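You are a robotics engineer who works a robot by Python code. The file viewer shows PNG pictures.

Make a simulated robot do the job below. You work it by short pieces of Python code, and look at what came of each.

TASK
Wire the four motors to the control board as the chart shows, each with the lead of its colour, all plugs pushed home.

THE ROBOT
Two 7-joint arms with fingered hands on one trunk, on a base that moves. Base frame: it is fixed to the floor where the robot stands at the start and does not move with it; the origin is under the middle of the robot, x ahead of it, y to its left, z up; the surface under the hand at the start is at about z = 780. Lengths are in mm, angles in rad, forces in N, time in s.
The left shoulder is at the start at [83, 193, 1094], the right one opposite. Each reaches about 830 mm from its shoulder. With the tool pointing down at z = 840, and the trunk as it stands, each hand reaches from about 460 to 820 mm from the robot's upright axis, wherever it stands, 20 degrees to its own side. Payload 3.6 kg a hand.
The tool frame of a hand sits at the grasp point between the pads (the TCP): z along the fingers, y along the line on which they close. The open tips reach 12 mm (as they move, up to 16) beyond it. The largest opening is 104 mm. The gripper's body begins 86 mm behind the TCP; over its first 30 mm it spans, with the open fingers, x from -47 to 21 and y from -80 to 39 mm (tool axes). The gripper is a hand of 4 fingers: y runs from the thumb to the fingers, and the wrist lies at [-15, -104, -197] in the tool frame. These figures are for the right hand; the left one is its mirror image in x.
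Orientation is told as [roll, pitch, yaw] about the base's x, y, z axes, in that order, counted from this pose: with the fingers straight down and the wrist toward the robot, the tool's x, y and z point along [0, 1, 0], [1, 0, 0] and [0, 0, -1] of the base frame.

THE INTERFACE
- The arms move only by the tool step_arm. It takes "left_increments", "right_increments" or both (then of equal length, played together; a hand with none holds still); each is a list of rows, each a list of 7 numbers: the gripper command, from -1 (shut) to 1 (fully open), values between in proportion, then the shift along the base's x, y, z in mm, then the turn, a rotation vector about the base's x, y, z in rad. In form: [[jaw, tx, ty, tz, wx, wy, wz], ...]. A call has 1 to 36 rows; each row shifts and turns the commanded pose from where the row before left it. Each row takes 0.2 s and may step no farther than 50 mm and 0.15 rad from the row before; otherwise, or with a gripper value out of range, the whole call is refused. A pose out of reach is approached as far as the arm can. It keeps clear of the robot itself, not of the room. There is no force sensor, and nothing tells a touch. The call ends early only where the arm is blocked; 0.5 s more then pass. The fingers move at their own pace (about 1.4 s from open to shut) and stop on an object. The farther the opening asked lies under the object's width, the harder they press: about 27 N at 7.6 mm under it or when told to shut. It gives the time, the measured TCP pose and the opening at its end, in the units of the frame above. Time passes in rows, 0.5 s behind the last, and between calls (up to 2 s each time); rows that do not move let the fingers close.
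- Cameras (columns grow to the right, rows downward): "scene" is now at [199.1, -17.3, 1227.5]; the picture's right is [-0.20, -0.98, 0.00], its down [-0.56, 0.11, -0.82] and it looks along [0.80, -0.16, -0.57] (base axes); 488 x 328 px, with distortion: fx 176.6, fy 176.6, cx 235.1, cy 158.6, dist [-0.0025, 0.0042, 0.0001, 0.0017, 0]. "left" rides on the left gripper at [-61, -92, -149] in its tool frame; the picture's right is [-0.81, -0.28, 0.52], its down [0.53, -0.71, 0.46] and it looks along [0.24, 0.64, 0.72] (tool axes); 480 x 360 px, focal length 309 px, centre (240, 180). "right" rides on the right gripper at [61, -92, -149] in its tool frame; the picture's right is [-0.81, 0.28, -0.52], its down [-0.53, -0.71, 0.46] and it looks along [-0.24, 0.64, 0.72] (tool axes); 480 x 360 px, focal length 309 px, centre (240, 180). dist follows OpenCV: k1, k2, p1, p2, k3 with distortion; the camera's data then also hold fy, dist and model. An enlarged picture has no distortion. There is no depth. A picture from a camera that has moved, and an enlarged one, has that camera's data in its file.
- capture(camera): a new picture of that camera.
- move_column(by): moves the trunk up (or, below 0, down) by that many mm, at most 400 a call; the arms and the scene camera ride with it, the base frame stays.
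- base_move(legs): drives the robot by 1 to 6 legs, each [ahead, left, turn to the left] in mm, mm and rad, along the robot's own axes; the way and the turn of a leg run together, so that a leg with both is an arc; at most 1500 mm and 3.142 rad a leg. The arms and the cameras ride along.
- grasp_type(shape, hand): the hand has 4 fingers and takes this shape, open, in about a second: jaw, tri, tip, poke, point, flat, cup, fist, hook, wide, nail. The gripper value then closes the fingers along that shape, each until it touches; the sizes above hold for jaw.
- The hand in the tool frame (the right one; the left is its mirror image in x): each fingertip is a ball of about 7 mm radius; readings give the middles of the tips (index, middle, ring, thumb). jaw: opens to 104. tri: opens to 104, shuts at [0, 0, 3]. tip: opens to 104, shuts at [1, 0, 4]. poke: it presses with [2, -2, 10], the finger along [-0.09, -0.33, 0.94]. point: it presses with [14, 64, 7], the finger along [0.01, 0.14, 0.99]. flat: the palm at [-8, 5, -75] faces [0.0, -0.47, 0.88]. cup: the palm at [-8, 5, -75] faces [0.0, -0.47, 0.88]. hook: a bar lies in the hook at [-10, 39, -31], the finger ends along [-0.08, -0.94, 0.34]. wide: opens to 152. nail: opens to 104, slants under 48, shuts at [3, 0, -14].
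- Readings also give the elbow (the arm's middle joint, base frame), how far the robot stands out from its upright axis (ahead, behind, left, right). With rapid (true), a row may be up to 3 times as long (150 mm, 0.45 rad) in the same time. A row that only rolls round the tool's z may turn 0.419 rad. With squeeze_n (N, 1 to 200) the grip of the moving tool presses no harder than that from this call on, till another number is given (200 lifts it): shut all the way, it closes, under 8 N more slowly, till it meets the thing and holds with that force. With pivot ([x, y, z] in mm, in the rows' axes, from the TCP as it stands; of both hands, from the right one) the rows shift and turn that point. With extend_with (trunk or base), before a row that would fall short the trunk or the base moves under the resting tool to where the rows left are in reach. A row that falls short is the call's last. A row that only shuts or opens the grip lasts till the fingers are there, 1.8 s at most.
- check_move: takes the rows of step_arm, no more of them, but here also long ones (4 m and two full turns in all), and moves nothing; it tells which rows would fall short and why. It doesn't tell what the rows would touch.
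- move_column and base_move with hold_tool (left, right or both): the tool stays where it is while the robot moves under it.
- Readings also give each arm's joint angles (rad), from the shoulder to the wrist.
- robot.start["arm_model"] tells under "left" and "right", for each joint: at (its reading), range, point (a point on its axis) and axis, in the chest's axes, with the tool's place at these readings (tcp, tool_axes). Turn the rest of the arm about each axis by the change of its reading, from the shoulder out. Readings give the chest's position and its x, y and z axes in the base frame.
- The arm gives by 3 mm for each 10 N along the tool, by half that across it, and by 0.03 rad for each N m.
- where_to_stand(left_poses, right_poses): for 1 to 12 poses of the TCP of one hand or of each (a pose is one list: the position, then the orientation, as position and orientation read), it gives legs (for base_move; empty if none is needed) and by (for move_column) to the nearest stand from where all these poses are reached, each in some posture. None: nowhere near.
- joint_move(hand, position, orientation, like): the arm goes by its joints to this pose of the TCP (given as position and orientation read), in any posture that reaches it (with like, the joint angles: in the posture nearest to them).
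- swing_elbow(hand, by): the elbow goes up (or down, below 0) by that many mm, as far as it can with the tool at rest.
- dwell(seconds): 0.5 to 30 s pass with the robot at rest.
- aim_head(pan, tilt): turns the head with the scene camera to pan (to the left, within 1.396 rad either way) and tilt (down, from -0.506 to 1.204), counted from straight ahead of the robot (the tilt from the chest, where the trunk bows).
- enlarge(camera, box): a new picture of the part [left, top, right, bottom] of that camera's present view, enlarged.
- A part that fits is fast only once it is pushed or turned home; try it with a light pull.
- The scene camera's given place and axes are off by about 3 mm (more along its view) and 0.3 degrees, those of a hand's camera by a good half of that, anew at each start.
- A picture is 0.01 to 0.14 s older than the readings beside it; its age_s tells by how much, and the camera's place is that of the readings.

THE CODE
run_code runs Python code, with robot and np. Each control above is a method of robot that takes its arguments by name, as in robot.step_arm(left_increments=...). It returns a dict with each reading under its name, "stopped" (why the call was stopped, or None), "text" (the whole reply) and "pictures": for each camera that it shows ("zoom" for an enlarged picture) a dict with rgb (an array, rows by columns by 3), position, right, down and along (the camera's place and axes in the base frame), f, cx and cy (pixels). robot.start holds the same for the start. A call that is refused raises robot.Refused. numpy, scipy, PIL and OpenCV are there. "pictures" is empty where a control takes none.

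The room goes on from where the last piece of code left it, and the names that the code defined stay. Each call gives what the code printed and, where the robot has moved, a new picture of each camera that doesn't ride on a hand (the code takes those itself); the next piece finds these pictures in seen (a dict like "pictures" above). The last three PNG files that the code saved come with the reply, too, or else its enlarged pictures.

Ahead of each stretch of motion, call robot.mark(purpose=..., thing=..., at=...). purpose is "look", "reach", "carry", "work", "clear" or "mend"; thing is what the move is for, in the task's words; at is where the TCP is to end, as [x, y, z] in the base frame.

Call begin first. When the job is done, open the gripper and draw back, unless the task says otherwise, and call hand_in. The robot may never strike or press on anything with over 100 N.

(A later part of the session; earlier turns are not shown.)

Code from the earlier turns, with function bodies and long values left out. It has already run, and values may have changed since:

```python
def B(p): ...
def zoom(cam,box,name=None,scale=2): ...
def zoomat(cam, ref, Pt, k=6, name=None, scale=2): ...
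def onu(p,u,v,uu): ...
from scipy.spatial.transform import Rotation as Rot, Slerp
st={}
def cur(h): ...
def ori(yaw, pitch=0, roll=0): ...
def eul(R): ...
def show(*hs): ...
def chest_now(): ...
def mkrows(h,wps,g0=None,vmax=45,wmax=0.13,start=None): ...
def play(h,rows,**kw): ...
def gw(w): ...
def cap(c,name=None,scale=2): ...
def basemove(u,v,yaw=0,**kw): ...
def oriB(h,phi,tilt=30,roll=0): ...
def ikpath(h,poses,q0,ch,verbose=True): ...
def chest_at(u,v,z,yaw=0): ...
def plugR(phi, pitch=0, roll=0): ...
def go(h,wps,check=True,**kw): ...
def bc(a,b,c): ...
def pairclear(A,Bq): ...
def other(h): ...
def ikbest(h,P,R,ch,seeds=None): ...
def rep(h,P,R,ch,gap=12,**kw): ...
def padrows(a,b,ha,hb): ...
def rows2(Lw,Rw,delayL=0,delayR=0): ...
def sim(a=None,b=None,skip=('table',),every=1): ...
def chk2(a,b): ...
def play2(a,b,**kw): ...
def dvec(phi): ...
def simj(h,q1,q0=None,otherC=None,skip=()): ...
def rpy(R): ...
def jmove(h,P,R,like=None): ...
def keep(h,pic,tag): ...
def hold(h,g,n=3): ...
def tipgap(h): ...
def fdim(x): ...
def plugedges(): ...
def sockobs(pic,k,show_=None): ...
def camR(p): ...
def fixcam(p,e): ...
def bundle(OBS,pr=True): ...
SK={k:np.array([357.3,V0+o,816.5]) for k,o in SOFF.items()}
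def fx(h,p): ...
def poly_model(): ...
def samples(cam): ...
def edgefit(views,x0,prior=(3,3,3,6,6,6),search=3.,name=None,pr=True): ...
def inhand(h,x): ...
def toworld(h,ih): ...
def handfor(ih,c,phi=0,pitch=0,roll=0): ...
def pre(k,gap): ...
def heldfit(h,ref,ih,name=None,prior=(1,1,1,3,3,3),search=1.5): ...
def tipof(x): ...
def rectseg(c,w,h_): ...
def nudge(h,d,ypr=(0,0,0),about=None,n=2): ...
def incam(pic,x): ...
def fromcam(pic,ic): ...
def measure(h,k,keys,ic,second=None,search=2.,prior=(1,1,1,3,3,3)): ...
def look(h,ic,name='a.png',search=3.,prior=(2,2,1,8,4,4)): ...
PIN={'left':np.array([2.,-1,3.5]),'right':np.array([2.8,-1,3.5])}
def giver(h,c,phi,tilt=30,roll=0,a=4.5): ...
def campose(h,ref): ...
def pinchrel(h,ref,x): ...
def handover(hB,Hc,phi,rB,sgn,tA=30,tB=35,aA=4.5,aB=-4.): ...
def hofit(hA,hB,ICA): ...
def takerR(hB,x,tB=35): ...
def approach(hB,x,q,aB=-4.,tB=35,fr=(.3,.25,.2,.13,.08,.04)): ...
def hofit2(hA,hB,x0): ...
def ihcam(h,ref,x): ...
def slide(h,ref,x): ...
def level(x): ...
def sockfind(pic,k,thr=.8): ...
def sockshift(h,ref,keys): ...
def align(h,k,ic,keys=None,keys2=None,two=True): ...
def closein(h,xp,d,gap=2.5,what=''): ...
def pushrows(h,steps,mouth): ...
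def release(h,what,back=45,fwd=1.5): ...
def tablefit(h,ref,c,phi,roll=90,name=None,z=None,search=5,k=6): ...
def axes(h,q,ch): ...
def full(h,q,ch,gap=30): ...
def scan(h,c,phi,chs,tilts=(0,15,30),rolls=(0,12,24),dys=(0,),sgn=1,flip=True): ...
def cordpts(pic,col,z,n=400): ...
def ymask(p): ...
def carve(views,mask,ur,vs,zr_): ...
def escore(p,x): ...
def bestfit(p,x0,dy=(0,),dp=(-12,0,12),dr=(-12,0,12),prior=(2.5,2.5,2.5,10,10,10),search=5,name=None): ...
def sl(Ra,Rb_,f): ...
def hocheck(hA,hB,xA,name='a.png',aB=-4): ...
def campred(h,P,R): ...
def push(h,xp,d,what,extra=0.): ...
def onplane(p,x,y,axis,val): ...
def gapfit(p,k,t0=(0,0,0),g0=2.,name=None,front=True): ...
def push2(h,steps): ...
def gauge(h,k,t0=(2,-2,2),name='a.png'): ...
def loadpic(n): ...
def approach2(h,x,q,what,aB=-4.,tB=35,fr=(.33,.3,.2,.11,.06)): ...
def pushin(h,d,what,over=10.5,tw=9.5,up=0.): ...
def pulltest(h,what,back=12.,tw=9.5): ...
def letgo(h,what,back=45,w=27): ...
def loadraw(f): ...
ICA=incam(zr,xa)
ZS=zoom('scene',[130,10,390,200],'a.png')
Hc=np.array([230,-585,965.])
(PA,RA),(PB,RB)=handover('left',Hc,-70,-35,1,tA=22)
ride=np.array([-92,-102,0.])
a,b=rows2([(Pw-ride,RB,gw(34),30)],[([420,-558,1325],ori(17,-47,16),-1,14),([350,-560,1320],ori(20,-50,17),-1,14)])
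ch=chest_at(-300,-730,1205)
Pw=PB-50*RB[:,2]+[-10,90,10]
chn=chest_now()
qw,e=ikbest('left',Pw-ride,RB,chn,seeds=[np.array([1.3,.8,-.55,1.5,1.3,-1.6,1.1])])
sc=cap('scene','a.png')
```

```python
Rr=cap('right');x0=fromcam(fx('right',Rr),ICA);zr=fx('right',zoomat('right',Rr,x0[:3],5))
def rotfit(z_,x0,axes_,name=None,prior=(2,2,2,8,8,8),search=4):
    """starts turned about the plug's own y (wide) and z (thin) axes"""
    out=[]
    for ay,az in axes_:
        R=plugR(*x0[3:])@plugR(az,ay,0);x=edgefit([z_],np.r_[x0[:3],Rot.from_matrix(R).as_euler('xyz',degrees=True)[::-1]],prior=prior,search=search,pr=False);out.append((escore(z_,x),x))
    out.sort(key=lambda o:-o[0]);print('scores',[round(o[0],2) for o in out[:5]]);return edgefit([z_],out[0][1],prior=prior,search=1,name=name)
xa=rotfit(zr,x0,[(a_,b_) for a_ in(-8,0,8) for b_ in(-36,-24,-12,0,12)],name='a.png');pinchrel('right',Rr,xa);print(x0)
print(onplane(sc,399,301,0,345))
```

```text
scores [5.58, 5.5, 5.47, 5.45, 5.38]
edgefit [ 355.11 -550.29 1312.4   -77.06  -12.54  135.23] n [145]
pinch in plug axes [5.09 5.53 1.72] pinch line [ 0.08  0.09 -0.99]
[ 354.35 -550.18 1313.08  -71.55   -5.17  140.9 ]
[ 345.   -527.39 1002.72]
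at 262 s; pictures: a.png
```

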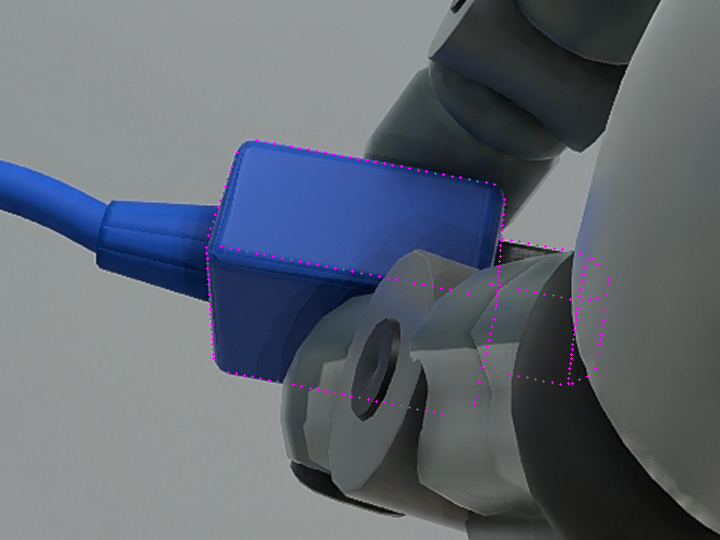

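```python
ICA=incam(zr,xa)
def bmask(p):
    r=p['rgb'].astype(float);return (r[...,2]>r[...,0]*1.7+15)&(r[...,2]>r[...,1]*1.3)&(r[...,2]>60)
sc=cap('scene','a.png');L=cap('left','b.png');Rr=cap('right','c.png')
```

```text
at 263 s; pictures: a.png, b.png, c.png
```

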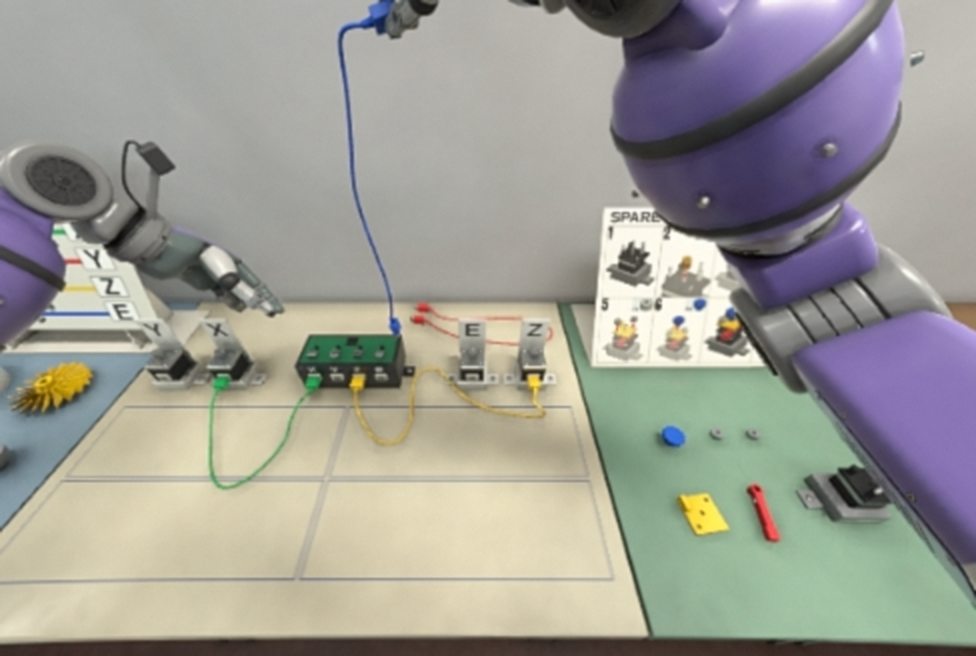

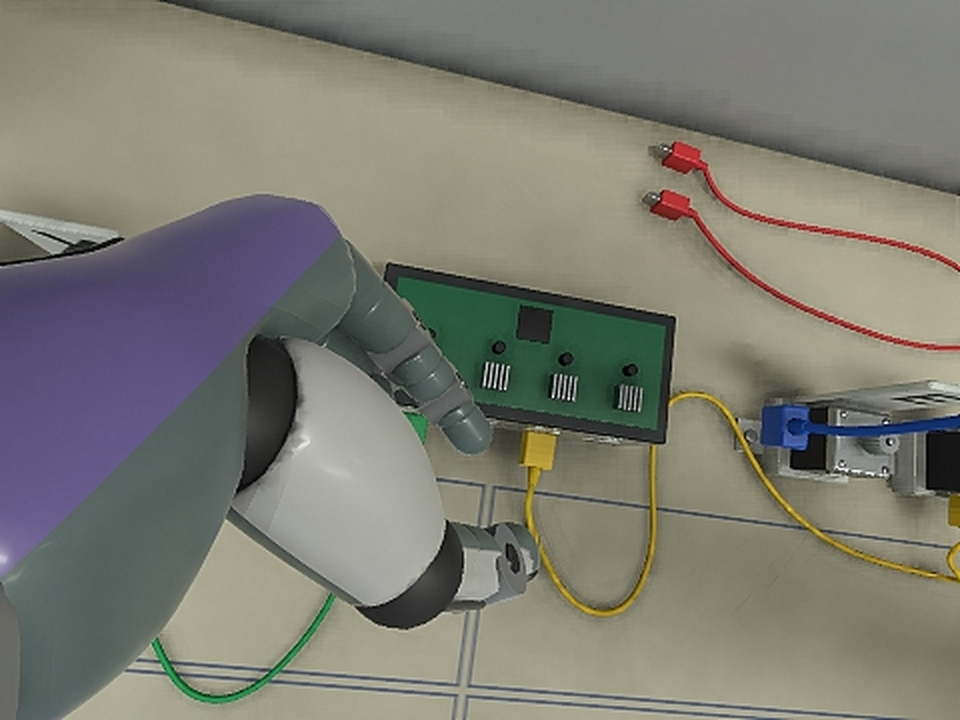

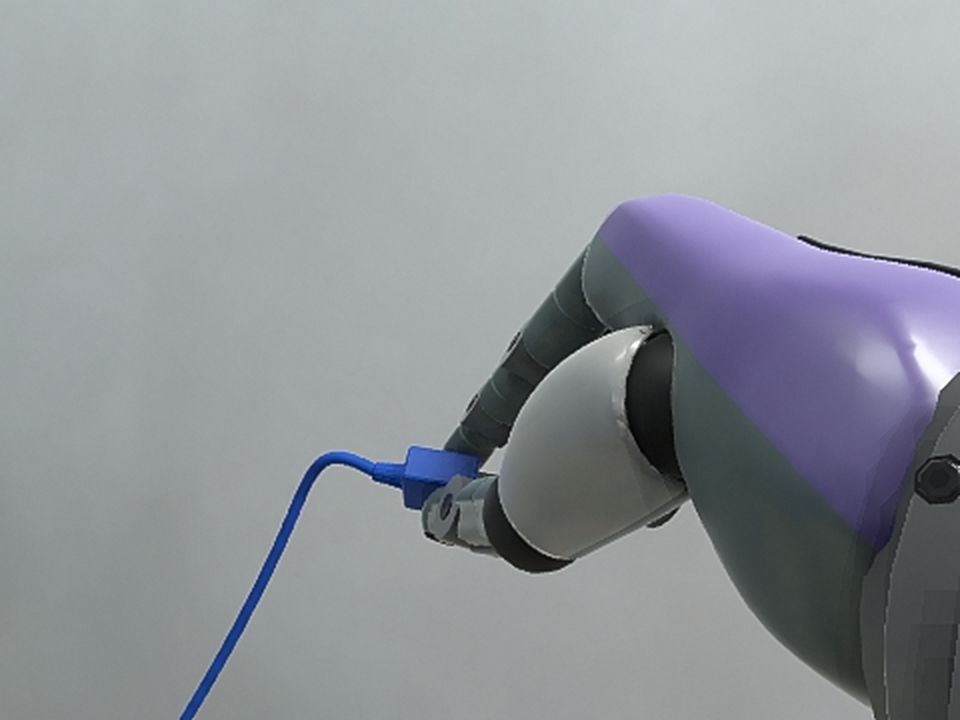

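```python
basemove(-308,-732);show()
pR,RR0=cur('right')
wps=[([225,-700,1265],ori(20,-51,18),-1,20),([208,-722,1205],ori(20,-52,19),-1,17),([208,-712,1170],ori(20,-52,20),-1,13),([215,-665,1090],ori(20,-54,21),-1,24),(PA,RA,-1,26)]
b=mkrows('right',wps);sim(None,b)
if go('right',wps):
    show();print(tipgap('right'));zoom('scene',[130,110,340,251],'a.png');L=cap('left','b.png')
```

```text
left p [ 221.84 -454.04 1011.1 ] ypr [ 20.23  35.12 -34.84] w 26.0 q [1.358, 1.023, -0.618, 1.552, 1.515, -1.52, 1.066] elb [ -87.39 -279.39 1109.6 ]
right p [ 248.11 -660.51 1319.5 ] ypr [ 20.63 -49.96  16.62] w 0.3 q [1.768, 0.298, -0.696, 1.986, 0.531, -1.241, 0.853] elb [  61.1  -992.66 1145.3 ]
base [-305.74 -732.44] 0.009 chest [-259.62 -729.62 1207.2 ] pitch 0.404 stopped None t 265.2
sim 21 {'pair': (124.2, (7, 0), 20), 'left': (182.2, 'sinks', 2, 0), 'right': (161.2, 'motE', 7, 20)} ikerr {'left': 0, 'right': np.float64(0.0)}
    left [ 1.36  1.02 -0.62  1.55  1.51 -1.52  1.07] elb [ -89. -279. 1109.]
    right [ 0.78  0.17 -0.79  1.81 -0.31 -0.35  0.86] elb [-117. -954.  912.]
left p [ 221.79 -454.17 1011.  ] ypr [ 20.23  35.12 -34.84] w 26.0 q [1.358, 1.023, -0.62, 1.552, 1.515, -1.52, 1.066] elb [ -87.39 -279.39 1109.6 ]
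right p [ 234.11 -592.55  969.3 ] ypr [ 19.82 -54.83  22.06] w 0.3 q [0.782, 0.159, -0.784, 1.808, -0.297, -0.358, 0.841] elb [-118.28 -948.67  912.9 ]
base [-305.97 -732.66] 0.009 chest [-259.62 -729.62 1207.2 ] pitch 0.404 stopped None t 270.9
21.5
at 271 s; pictures: scene, a.png, b.png
```

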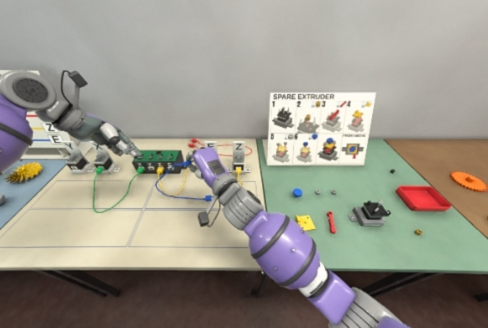

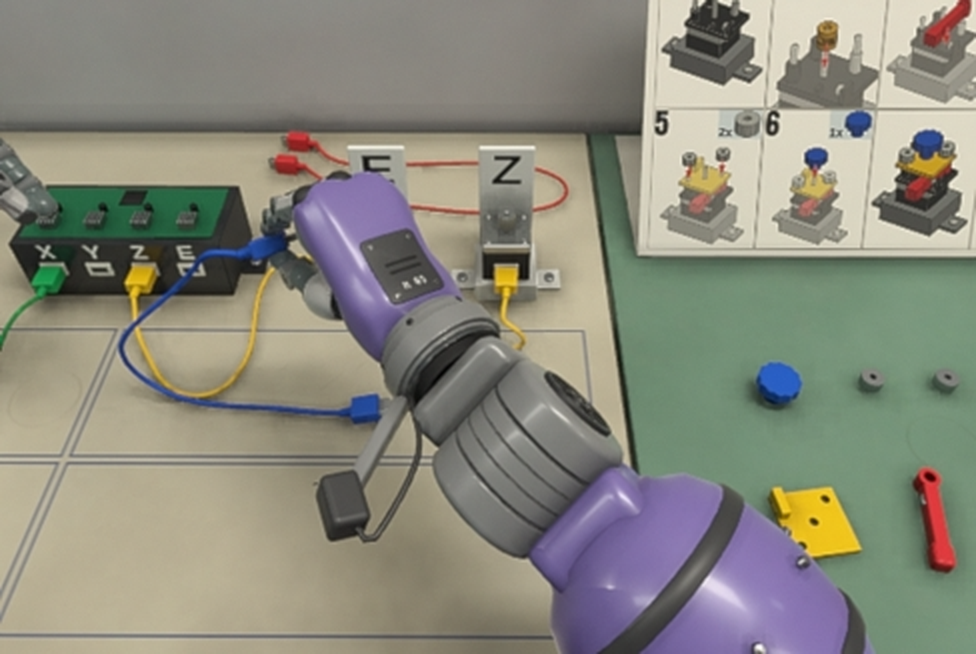

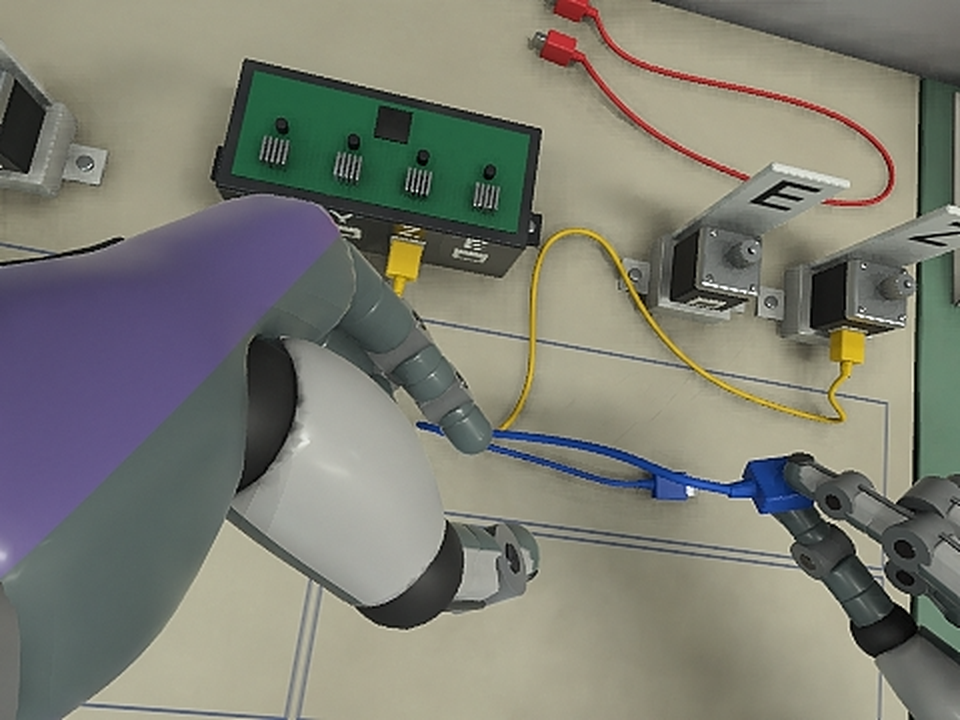

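```python
Rr=cap('right');x0=fromcam(fx('right',Rr),ICA);zr=fx('right',zoomat('right',Rr,x0[:3],5))
xa=rotfit(zr,x0,[(a_,b_) for a_ in(-5,5) for b_ in(-10,0,10)],name='a.png');pinchrel('right',Rr,xa);ICA=incam(zr,xa)
zl=fx('left',zoomat('left',L,xa[:3],6));xl=edgefit([zl],xa,prior=(2,2,2,4,4,4),search=6,name='b.png')
xm=(xa+xl)/2;RB=takerR('left',xm,35);PB=xm[:3]-4*plugR(*xm[3:])[:,0]-RB@PIN['left'];print(PB,eul(RB))
wps=[(PB-45*RB[:,2],RB,gw(34),25)];a=mkrows('left',wps);sim(a,None);sim(mkrows('left',wps+[(PB,RB,gw(34),25)]),None)
```

```text
scores [5.27, 5.21, 5.04, 4.94, 4.43]
edgefit [ 240.98 -580.68  964.59  -77.97  -10.5   139.12] n [144]
pinch in plug axes [5.58 6.71 2.64] pinch line [ 0.07  0.1  -0.99]
edgefit [ 235.69 -578.35  967.84  -75.6   -10.15  140.81] n [179]
[ 240.51 -574.14  967.82] [  4.66  39.26 -48.38]
sim 4 {'pair': (38.2, (7, 2), 3), 'left': (142.3, 'plateE', 2, 3), 'right': (160.6, 'pulE', 7, 0)} ikerr {'left': np.float64(0.0), 'right': 0}
    left [ 1.4   0.77 -0.66  1.33  1.57 -1.49  0.95] elb [ -38. -331. 1081.]
    right [ 0.78  0.16 -0.78  1.81 -0.3  -0.36  0.84] elb [-118. -951.  912.]
sim 6 {'pair': (9.9, (7, 1), 5), 'left': (130.1, 'plateE', 4, 5), 'right': (160.6, 'pulE', 7, 0)} ikerr {'left': np.float64(0.0), 'right': 0}
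    left [ 1.32  0.77 -0.67  1.46  1.53 -1.41  1.04] elb [ -47. -333. 1063.]
    right [ 0.78  0.16 -0.78  1.81 -0.3  -0.36  0.84] elb [-118. -951.  912.]
at 271 s; pictures: a.png, b.png
```

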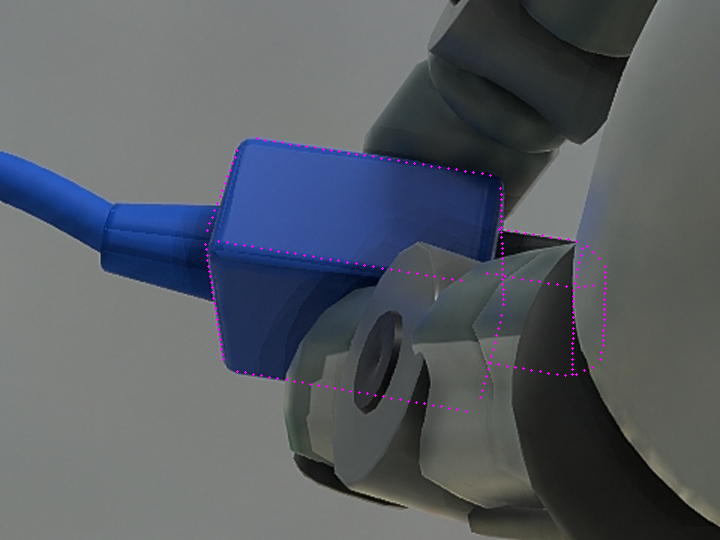

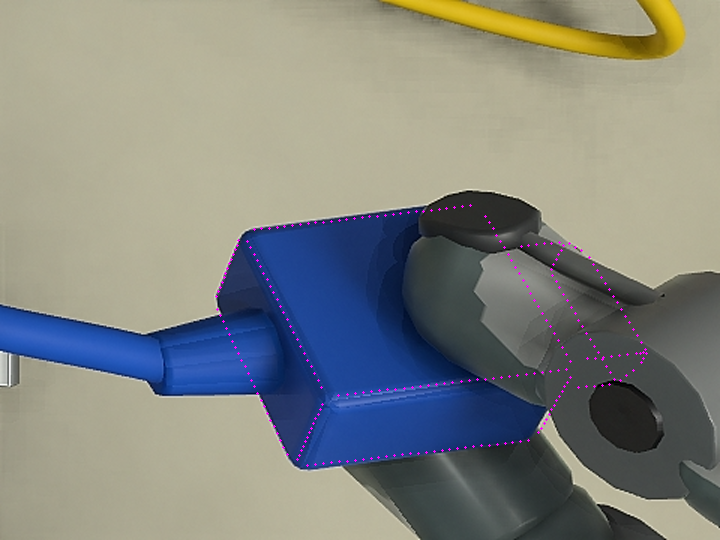

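```python
robot.mark(purpose='reach',thing='blue lead, far plug (handover)',at=list(B(PB)))
play('left',a,squeeze_n=200)
xA,xB,q,q2=hofit('right','left',ICA)
```

```text
edgefit [ 240.87 -580.4   965.    -77.87  -10.49  139.04] n [148]
edgefit [ 237.08 -579.51  967.06  -75.27   -8.44  138.12] n [200]
giver: pinch in plug axes [5.59 6.73 2.67] pinch line [ 0.07  0.1  -0.99]
taker: pinch in plug axes [-30.45  -2.38 -40.18] pinch line [ 0.04 -1.   -0.03]
taker by giver cam: pinch in plug axes [-31.92   3.22 -39.53] pinch line [-0.02 -1.   -0.02]
at 272 s; pictures: scene, a.png, b.png
```

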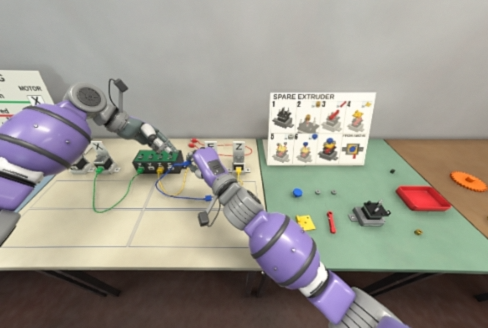

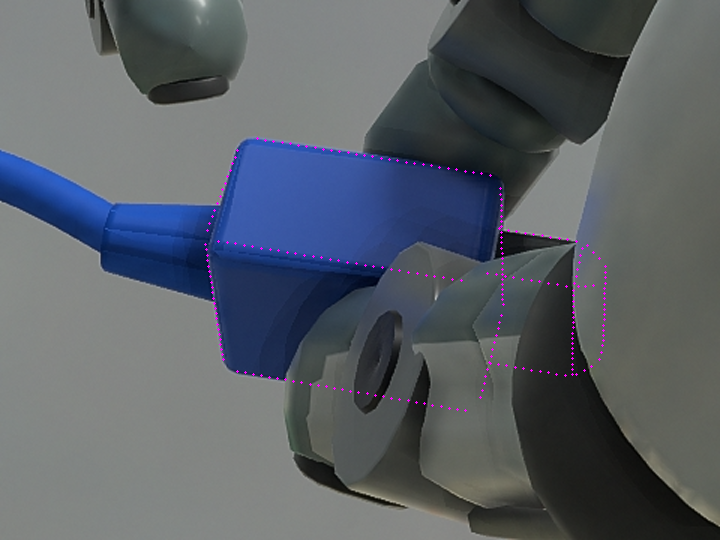

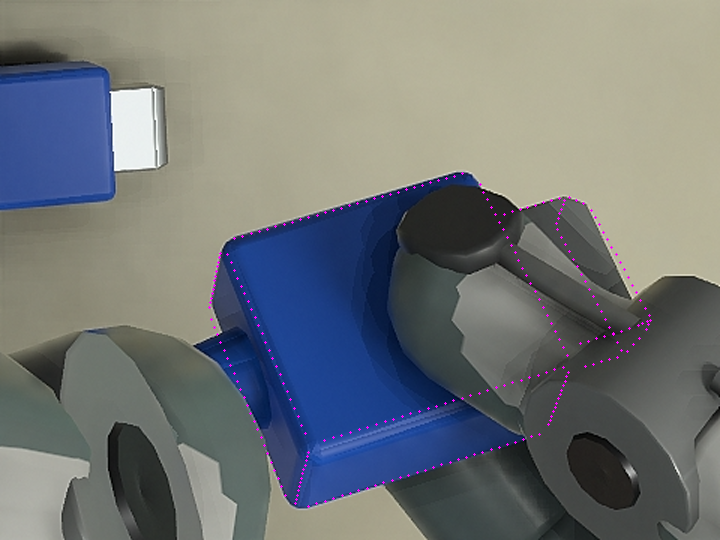

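```python
xm=(xA+xB)/2
approach('left',xm,np.array([(q[0]+q2[0])/2,.8*q[1]+.2*q2[1],(q[2]+q2[2])/2+1.]))
xA,xB,q,q2=hofit2('right','left',np.r_[xB[:3],xm[3:]])
hocheck('right','left',xA,'c.png');print(tipgap('right'))
```

```text
edgefit [ 237.52 -578.47  968.9   -75.94   -8.19  139.02] n [178]
edgefit [ 238.46 -579.48  965.04  -81.37   -8.4   139.54] n [173]
giver: pinch in plug axes [7.52 4.56 1.06] pinch line [ 0.01  0.1  -0.99]
taker: pinch in plug axes [-3.24 -0.83  3.2 ] pinch line [ 0.02 -1.    0.01]
taker by giver cam: pinch in plug axes [-3.67  2.57  0.85] pinch line [-0.05 -1.    0.  ]
index [ -3.19 -21.1   -1.85] thumb [-1.31 27.86 -3.13]
21.4
at 274 s; pictures: scene, b.png, a.png, c.png
```

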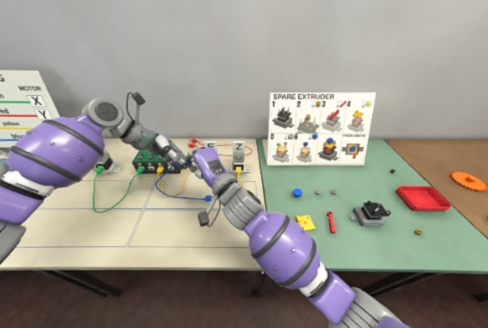

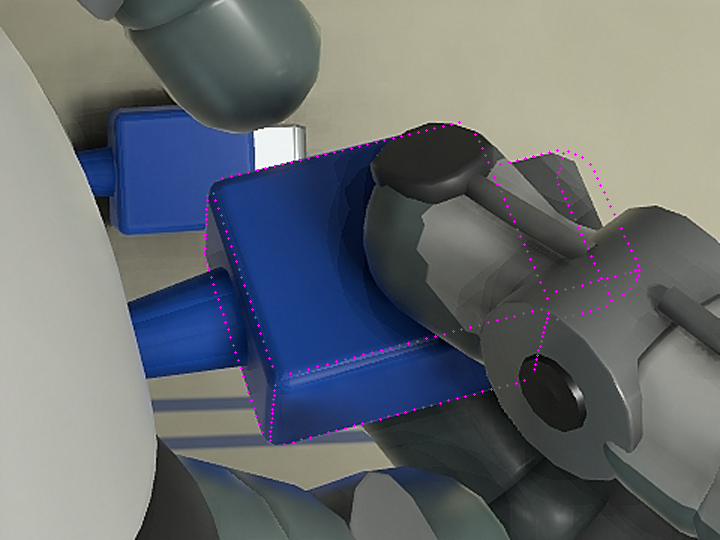

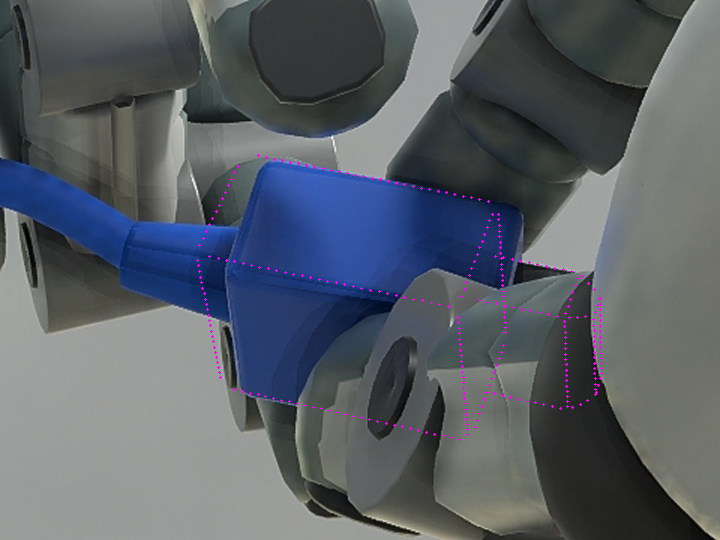

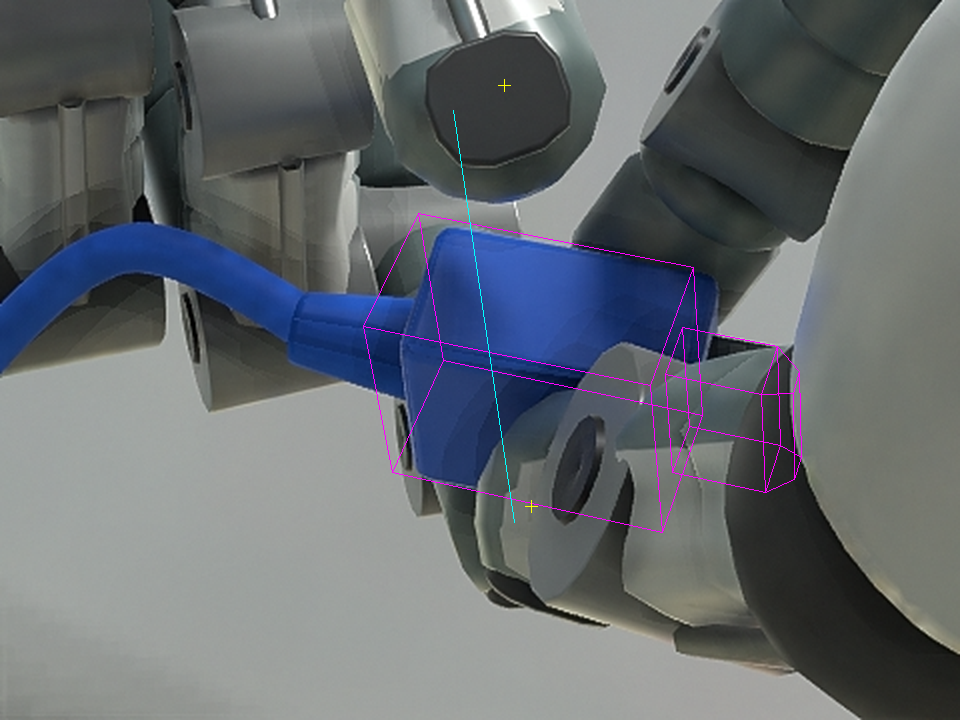

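```python
hold('left',-1,4)
print(tipgap('left'),st['left_fingertips'],tipgap('right'))
L=cap('left');Rr=cap('right');zoomat('left',L,xB[:3],5,'a.png');zoomat('right',Rr,xB[:3],5,'b.png');
```

```text
27.3 [[-1.4, 14.1, 3.0], [7.8, -2.9, -55.7], [25.1, -6.2, -63.4], [-0.2, -13.2, 2.9]] 21.2
at 276 s; pictures: scene, a.png, b.png
```

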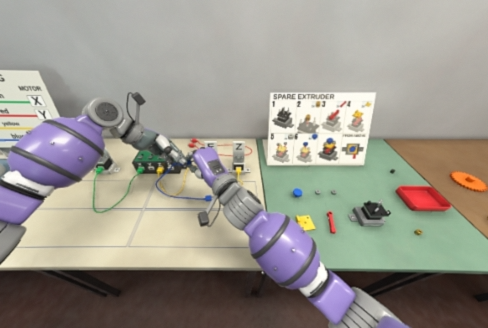

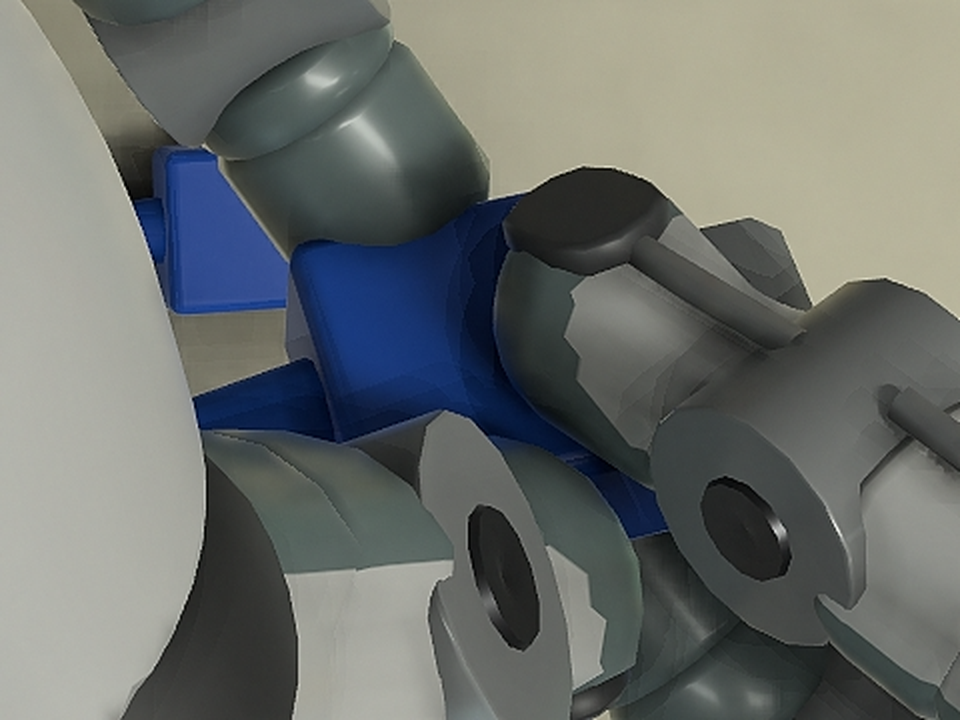

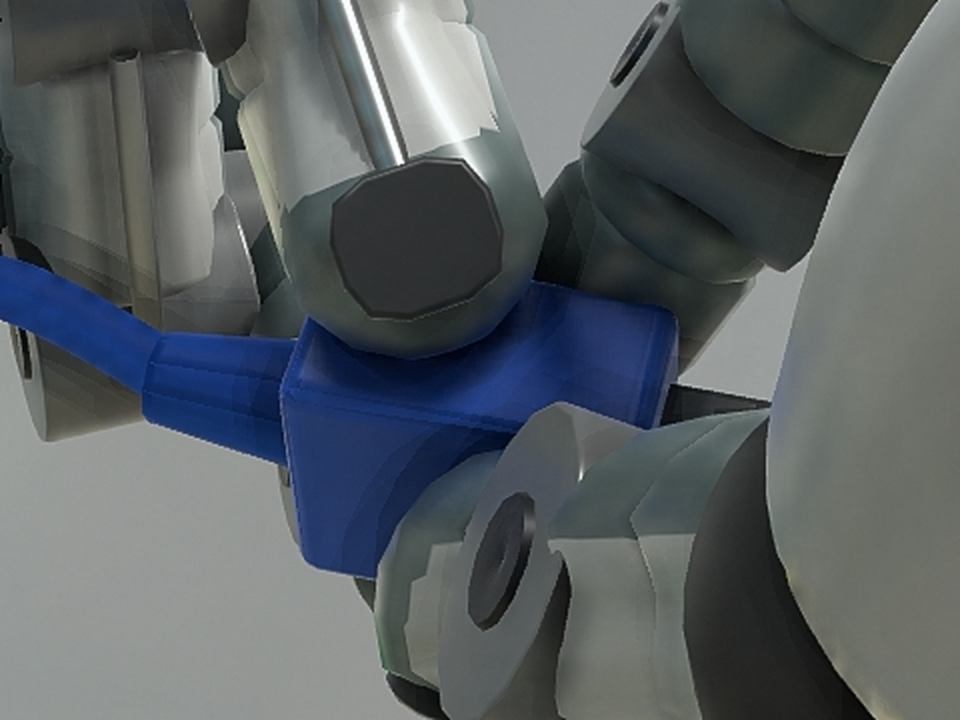

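```python
pR,RR0=cur('right');Pb=pR-50*RR0[:,2]
robot.mark(purpose='clear',thing='blue lead, far plug',at=list(B(Pb)))
play('right',[[gw(26),0,0,0,0,0,0]]*3+mkrows('right',[(Pb,None,gw(26),17)],g0=gw(26)))
L=cap('left');zz=fx('left',zoomat('left',L,xB[:3]+5*dvec(-76),5))
xh=bestfit(zz,np.r_[xB[:3],-76,-8,-41],dp=(-6,6),dr=(-6,6),prior=(1.5,1.5,1.5,6,6,6),search=3,name='a.png');xh=slide('left',L,xh);pinchrel('left',L,xh)
IH=ihcam('left',L,xh);IC=incam(zz,xh);print(tipgap('left'))
P1,R1=handfor(IH,pre('bE',12));print(P1,eul(R1))
ch=chest_now();_,C1=rep('left',P1,R1,ch);_,C2=rep('left',P1+[25,-165,0],R1,ch);_,C3=rep('left',[215,-635,790],oriB('left',-90,35),ch)
fR=campred('right',None,None)
for P,e in (([215,-850,930],(32,-33,28)),([200,-870,920],(25,-40,25)),([230,-880,920],(30,-35,25))):
    R=ori(*e);P=np.array(P,float);print(P,e,fR(P,R,SK['bE']),fR(P,R,SK['mE']),fR(P,R,[215,-640,790]));q,Cr=rep('right',P,R,ch,seeds=[np.array(st['right_joint angles'])]);print([pairclear(C,Cr) for C in(C1,C2,C3)])
```

```text
scores [5.8, 5.78, 5.77, 5.75]
edgefit [ 236.88 -578.77  966.12  -76.93   -6.73  -40.42] n [183]
slide 2.55
pinch in plug axes [-3.53 -0.86  0.54] pinch line [ 0.02  1.   -0.01]
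27.3
[ 320.97 -461.    821.03] [ 88.6    0.8  -37.16]
  left q [ 0.99  0.41 -0.65  1.46 -0.23 -1.51  2.28] err 0.0 marg 0.49 elb [ -70. -429.  960.] wr [ 187. -560.  971.] [(27.6, 'board', 0), (46.8, 'sinks', 0)]
  left q [ 1.21  0.05 -0.9   1.1  -0.28 -1.61  2.47] err 0.0 marg 0.4 elb [ -13. -544.  985.] wr [ 212. -725.  971.] [(2.6, 'motE', 0), (6.9, 'pedE', 0)]
  left q [ 0.81  0.68 -0.72  1.72  0.76 -0.7   0.84] err 0.0 marg 0.8 elb [-133. -355.  969.] wr [ 111. -510.  943.] [(97.1, 'pedE', 4), (100.3, 'motE', 6)]
[ 215. -850.  930.] (32, -33, 28) [123. 178. 594.] [177. 216. 467.] [ 78. 262. 404.]
  right q [ 0.83  0.92 -0.58  1.79  1.9  -0.52 -0.57] err 0.0 marg 0.72 elb [ -141. -1159.  1020.] wr [  120. -1034.  1013.] [(172.1, 'motZ', 0), (180.3, 'pulZ', 0)]
[(226.2, (26, 0)), (62.5, (26, 0)), (236.5, (2, 0))]
[ 200. -870.  920.] (25, -40, 25) [ 77. 181. 603.] [140. 217. 479.] [ 36. 258. 402.]
  right q [ 0.55  0.92 -0.41  1.92  1.88 -0.31 -0.69] err 0.0 marg 0.6 elb [ -193. -1163.  1005.] wr [   68. -1039.   985.] [(190.2, 'motZ', 0), (200.9, 'pulZ', 0)]
[(247.2, (26, 0)), (85.1, (26, 0)), (250.5, (7, 7))]
[ 230. -880.  920.] (30, -35, 25) [ 87. 165. 603.] [142. 203. 472.] [ 32. 244. 410.]
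  right q [ 0.76  0.91 -0.5   1.74  1.94 -0.5  -0.69] err 0.0 marg 0.77 elb [ -151. -1159.  1015.] wr [  119. -1056.  1001.] [(174.0, 'motZ', 0), (184.4, 'pulZ', 0)]
[(259.6, (26, 0)), (96.3, (26, 0)), (258.2, (2, 0))]
at 279 s; pictures: scene, a.png
```

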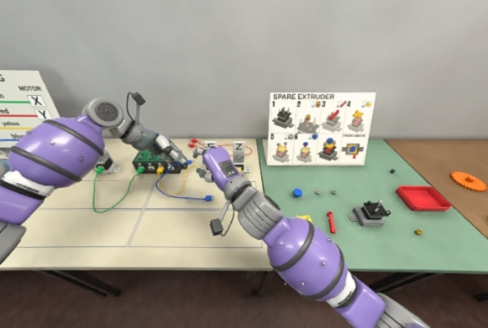

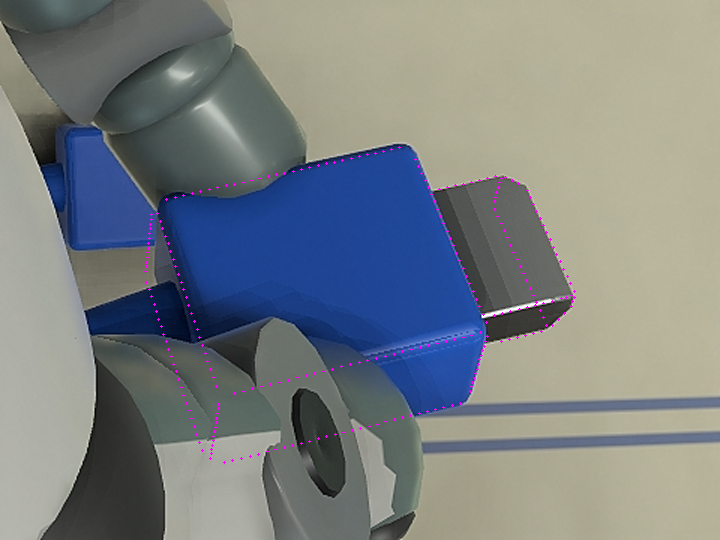

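```python
pL,RL=cur('left');pR,RR0=cur('right');PRp=np.array([220,-862,930.]);RRp=ori(32,-33,28)
a,b=rows2([([245,-520,925],sl(RL,R1,.5),-1,22),(P1+[-45,0,35],R1,-1,22),(P1+[-15,0,6],R1,-1,18),(P1,R1,-1,9)],[(PRp,RRp,gw(26),35)])
sim(a,b)
if chk2(a,b):
    robot.mark(purpose='carry',thing='blue plug to board E',at=list(B(P1)))
    play2(a,b);show()
    xp,d,IC=align('left','bE',IC,['bE'],['bE','mE'])
    cap('right','c.png')
```

```text
sim 17 {'pair': (69.4, (7, 0), 0), 'left': (27.6, 'board', 0, 16), 'right': (162.7, 'motZ', 0, 5)} ikerr {'left': np.float64(0.0), 'right': np.float64(0.0)}
    left [ 1.14  0.53 -0.94  1.46 -0.03 -1.54  2.47] elb [ -51. -397.  994.]
    right [ 1.64  1.13 -1.7   1.76  0.25  0.29  1.39] elb [  -93. -1191.  1138.]
reach ok
left p [ 319.62 -461.14  819.5 ] ypr [ 88.69   0.86 -37.13] w 11.5 q [1.155, 0.55, -0.974, 1.459, -0.002, -1.539, 2.501] elb [ -49.86 -393.89  999.3 ]
right p [ 221.07 -862.63  929.9 ] ypr [ 32.37 -33.23  27.9 ] w 24.9 q [1.742, 1.121, -1.824, 1.752, 0.414, 0.312, 1.255] elb [  -84.01 -1188.18  1147.4 ]
base [-305.97 -732.66] 0.009 chest [-259.44 -729.53 1206.9 ] pitch 0.404 stopped None t 282.5
edgefit [ 323.36 -460.92  815.31   -2.19    0.28    0.43] n [189]
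   slip [ 0.31  0.38 -0.75 -2.42  0.01  0.45]
bE 0.97 | shift [-2.08 -1.1  -1.6 ]
   d [-11.58   0.61   0.31]
bE 0.97 | mE 0.98 | shift [-0.77 -3.05  0.56]
edgefit [ 324.78 -463.65  815.51   -0.82    0.47    0.88] n [191]
   d [-11.45   0.31  -1.71]
=> tip - socket [-10.56   1.92  -2.21] sd [0.28 0.33 0.42] ypr [-2.19  0.28  0.43]
at 283 s; pictures: scene, a.png, b.png, c.png
```

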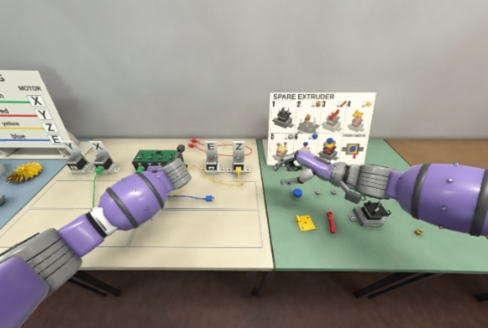

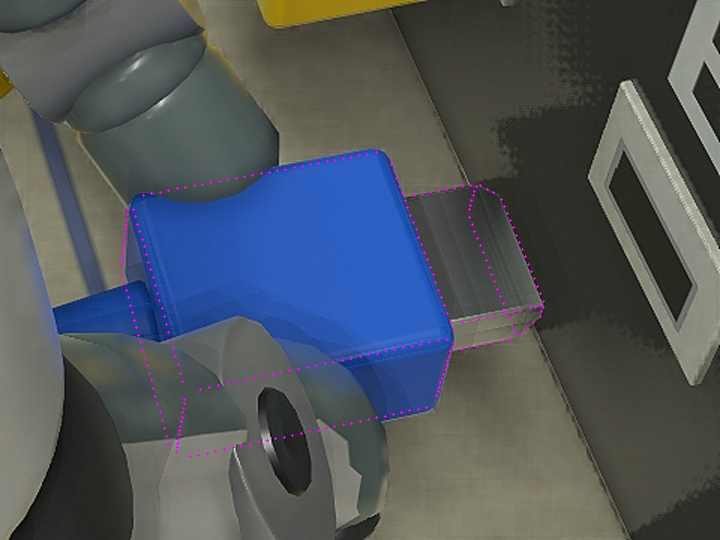

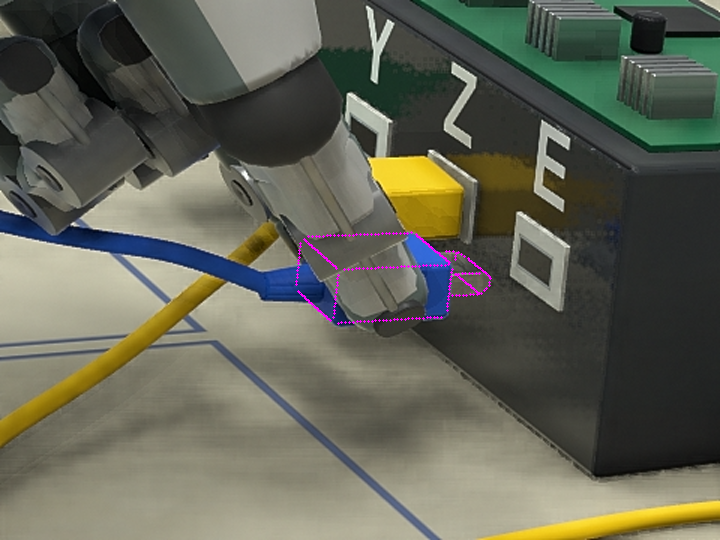

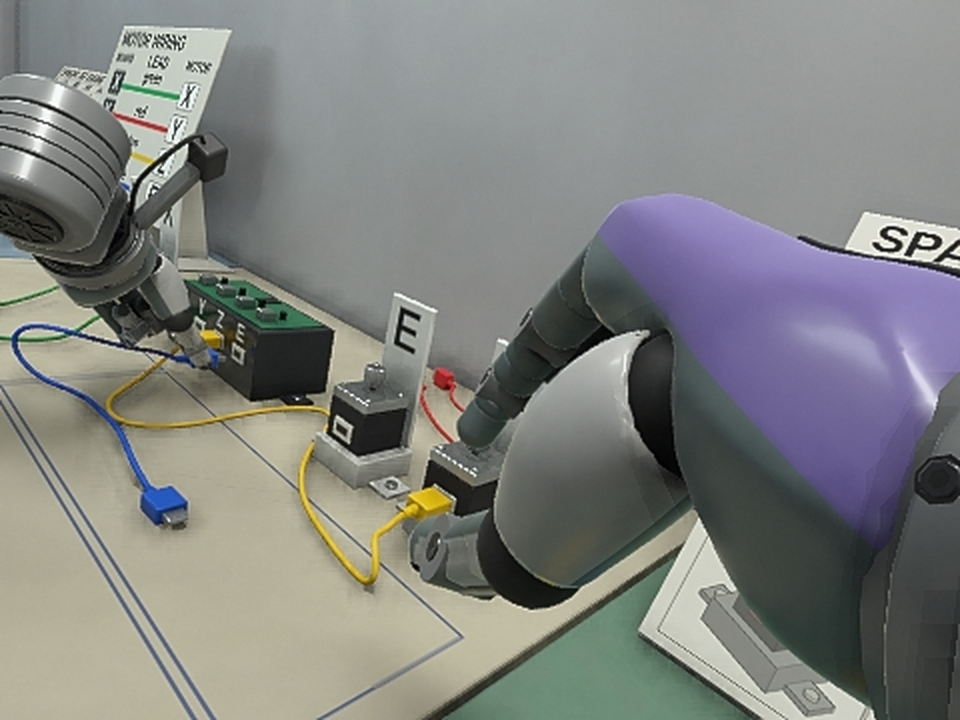

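```python
closein('left',xp,d,2.5,'blue plug to board E')
xp,d,IC=align('left','bE',IC,['bE'],['bE','mE']);show('left')
```

```text
edgefit [ 332.44 -463.35  816.46   -0.77   -1.47   -0.1 ] n [196]
   slip [ 0.1  -0.02 -0.3  -0.33 -1.71 -0.48]
bE 0.92 | shift [-2.21 -1.09 -1.51]
   d [-2.36 -1.33  1.98]
no bE | mE 0.98 | shift [ 0.92 -1.1  -0.64]
edgefit [ 334.8  -463.7   816.12   -0.01   -0.54    0.89] n [202]
   d [-3.12 -1.41  0.45]
=> tip - socket [-1.65 -0.08 -0.27] sd [0.3  0.35 0.48] ypr [-0.77 -1.47 -0.1 ]
left p [ 327.61 -464.99  820.8 ] ypr [ 90.36   0.86 -37.07] w 11.5 q [1.18, 0.51, -0.969, 1.403, -0.009, -1.552, 2.503] elb [ -42.59 -406.85  996.6 ]
base [-305.97 -732.66] 0.009 chest [-259.44 -729.53 1206.9 ] pitch 0.404 stopped None t 283.4
at 283 s; pictures: scene, a.png, b.png
```

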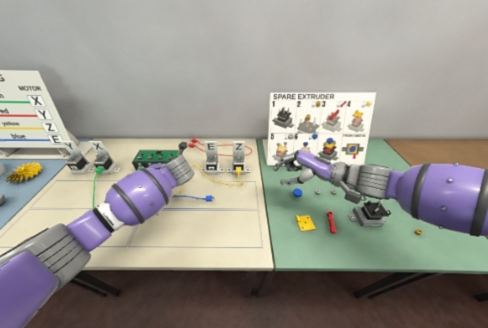

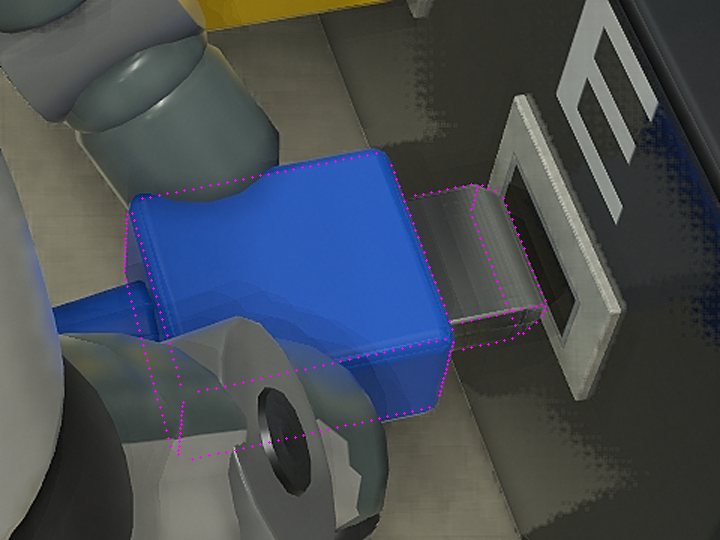

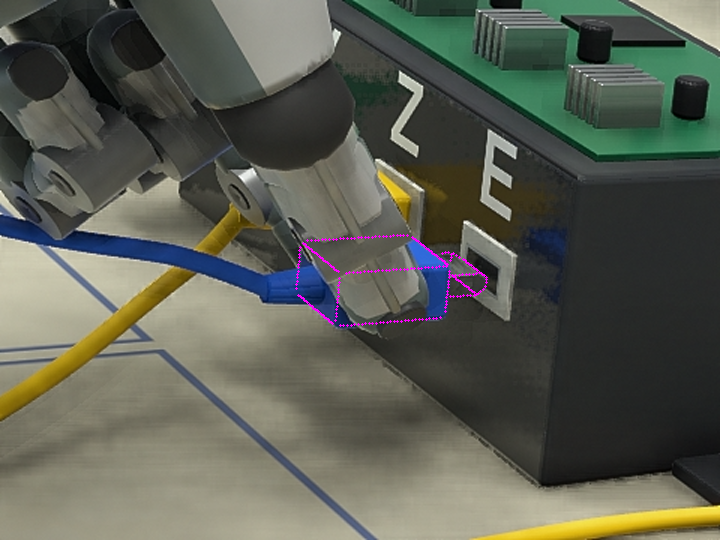

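```python
pushin('left',d,'blue plug into board E')
L=cap('left');zoomat('left',L,SK['bE']-[5,0,0],6,'a.png')
Rr=cap('right');zy=fx('right',zoomat('right',Rr,SK['bE']-[12,0,0],8));gapfit(zy,'bE',t0=(-.8,-3,.5),name='b.png')
```

```text
moved [15.76  2.51  2.  ] of 21.6 26.5 [-1.0, 14.0, 3.8] [9.6, -10.0, 0.1] None
bE gap by top edge, side edge [4.1, 0.35] shift [-1.01 -2.45  1.59]
at 286 s; pictures: scene, a.png, b.png
```

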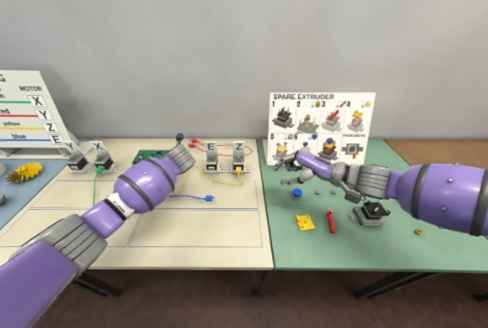

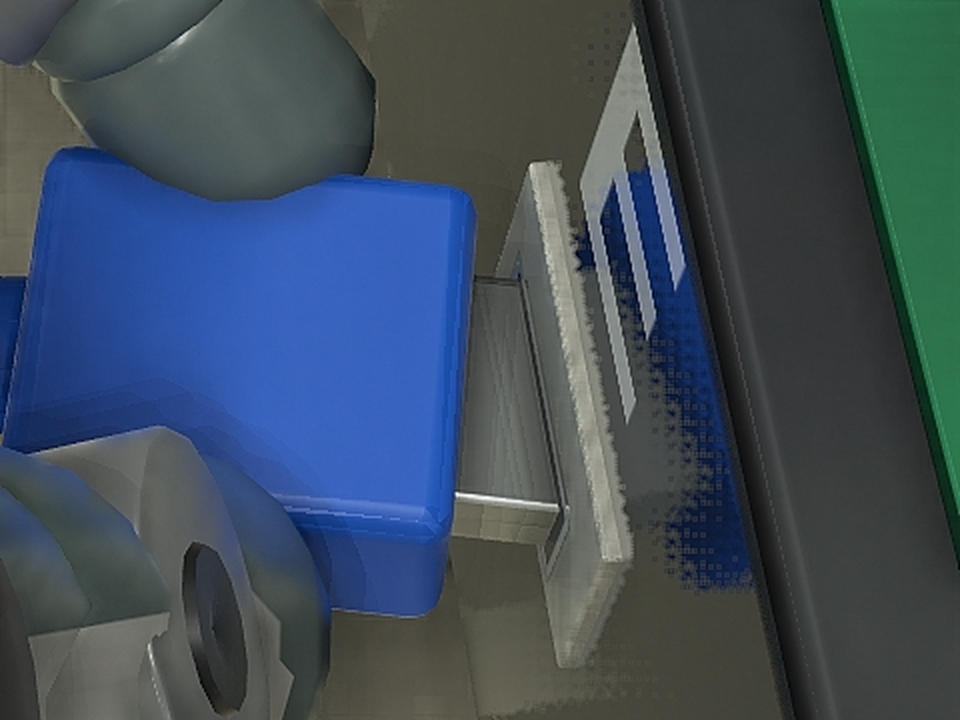

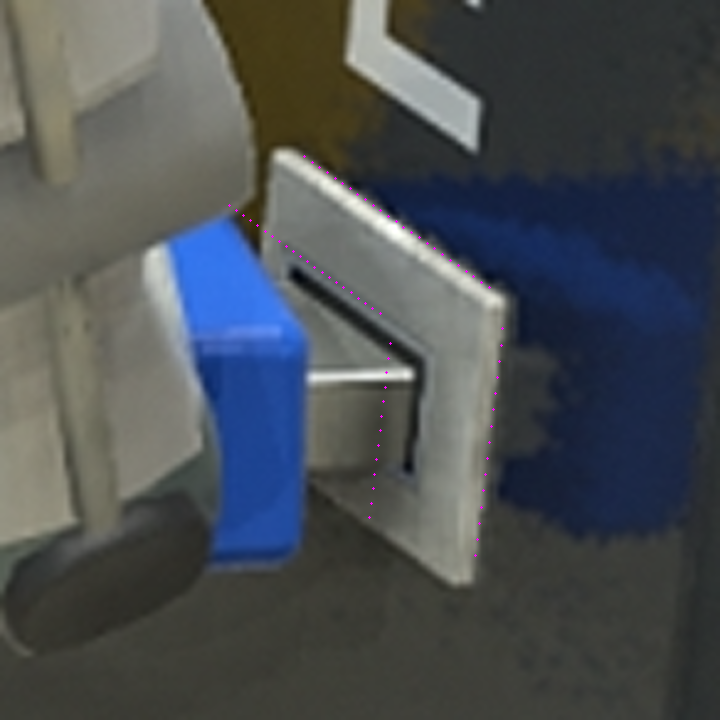

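```python
robot.mark(purpose='mend',thing='blue plug in board E, straighten',at=list(B(cur('left')[0]+[-2,-3,0])))
p0=cur('left')[0];push2('left',[(-2.5,-1.2,0,0),(-2.5,-1.3,-.3,0)])
print(cur('left')[0]-p0,tipgap('left'),st['left_fingertips'])
L=cap('left');zoomat('left',L,SK['bE']-[8,0,0],6,'a.png')
Rr=cap('right');zy=fx('right',zoomat('right',Rr,SK['bE']-[12,0,0],8));gapfit(zy,'bE',t0=(-.8,-3,.5),name='b.png')
```

```text
[-1.16  0.14 -0.1 ] 27.2 [[-0.4, 16.4, 5.2], [7.4, -2.3, -59.1], [24.7, -4.2, -65.4], [8.7, -8.9, 0.9]]
bE gap by top edge, side edge [3.05, 0.35] shift [-1.57 -2.16  1.6 ]
at 287 s; pictures: scene, a.png, b.png
```

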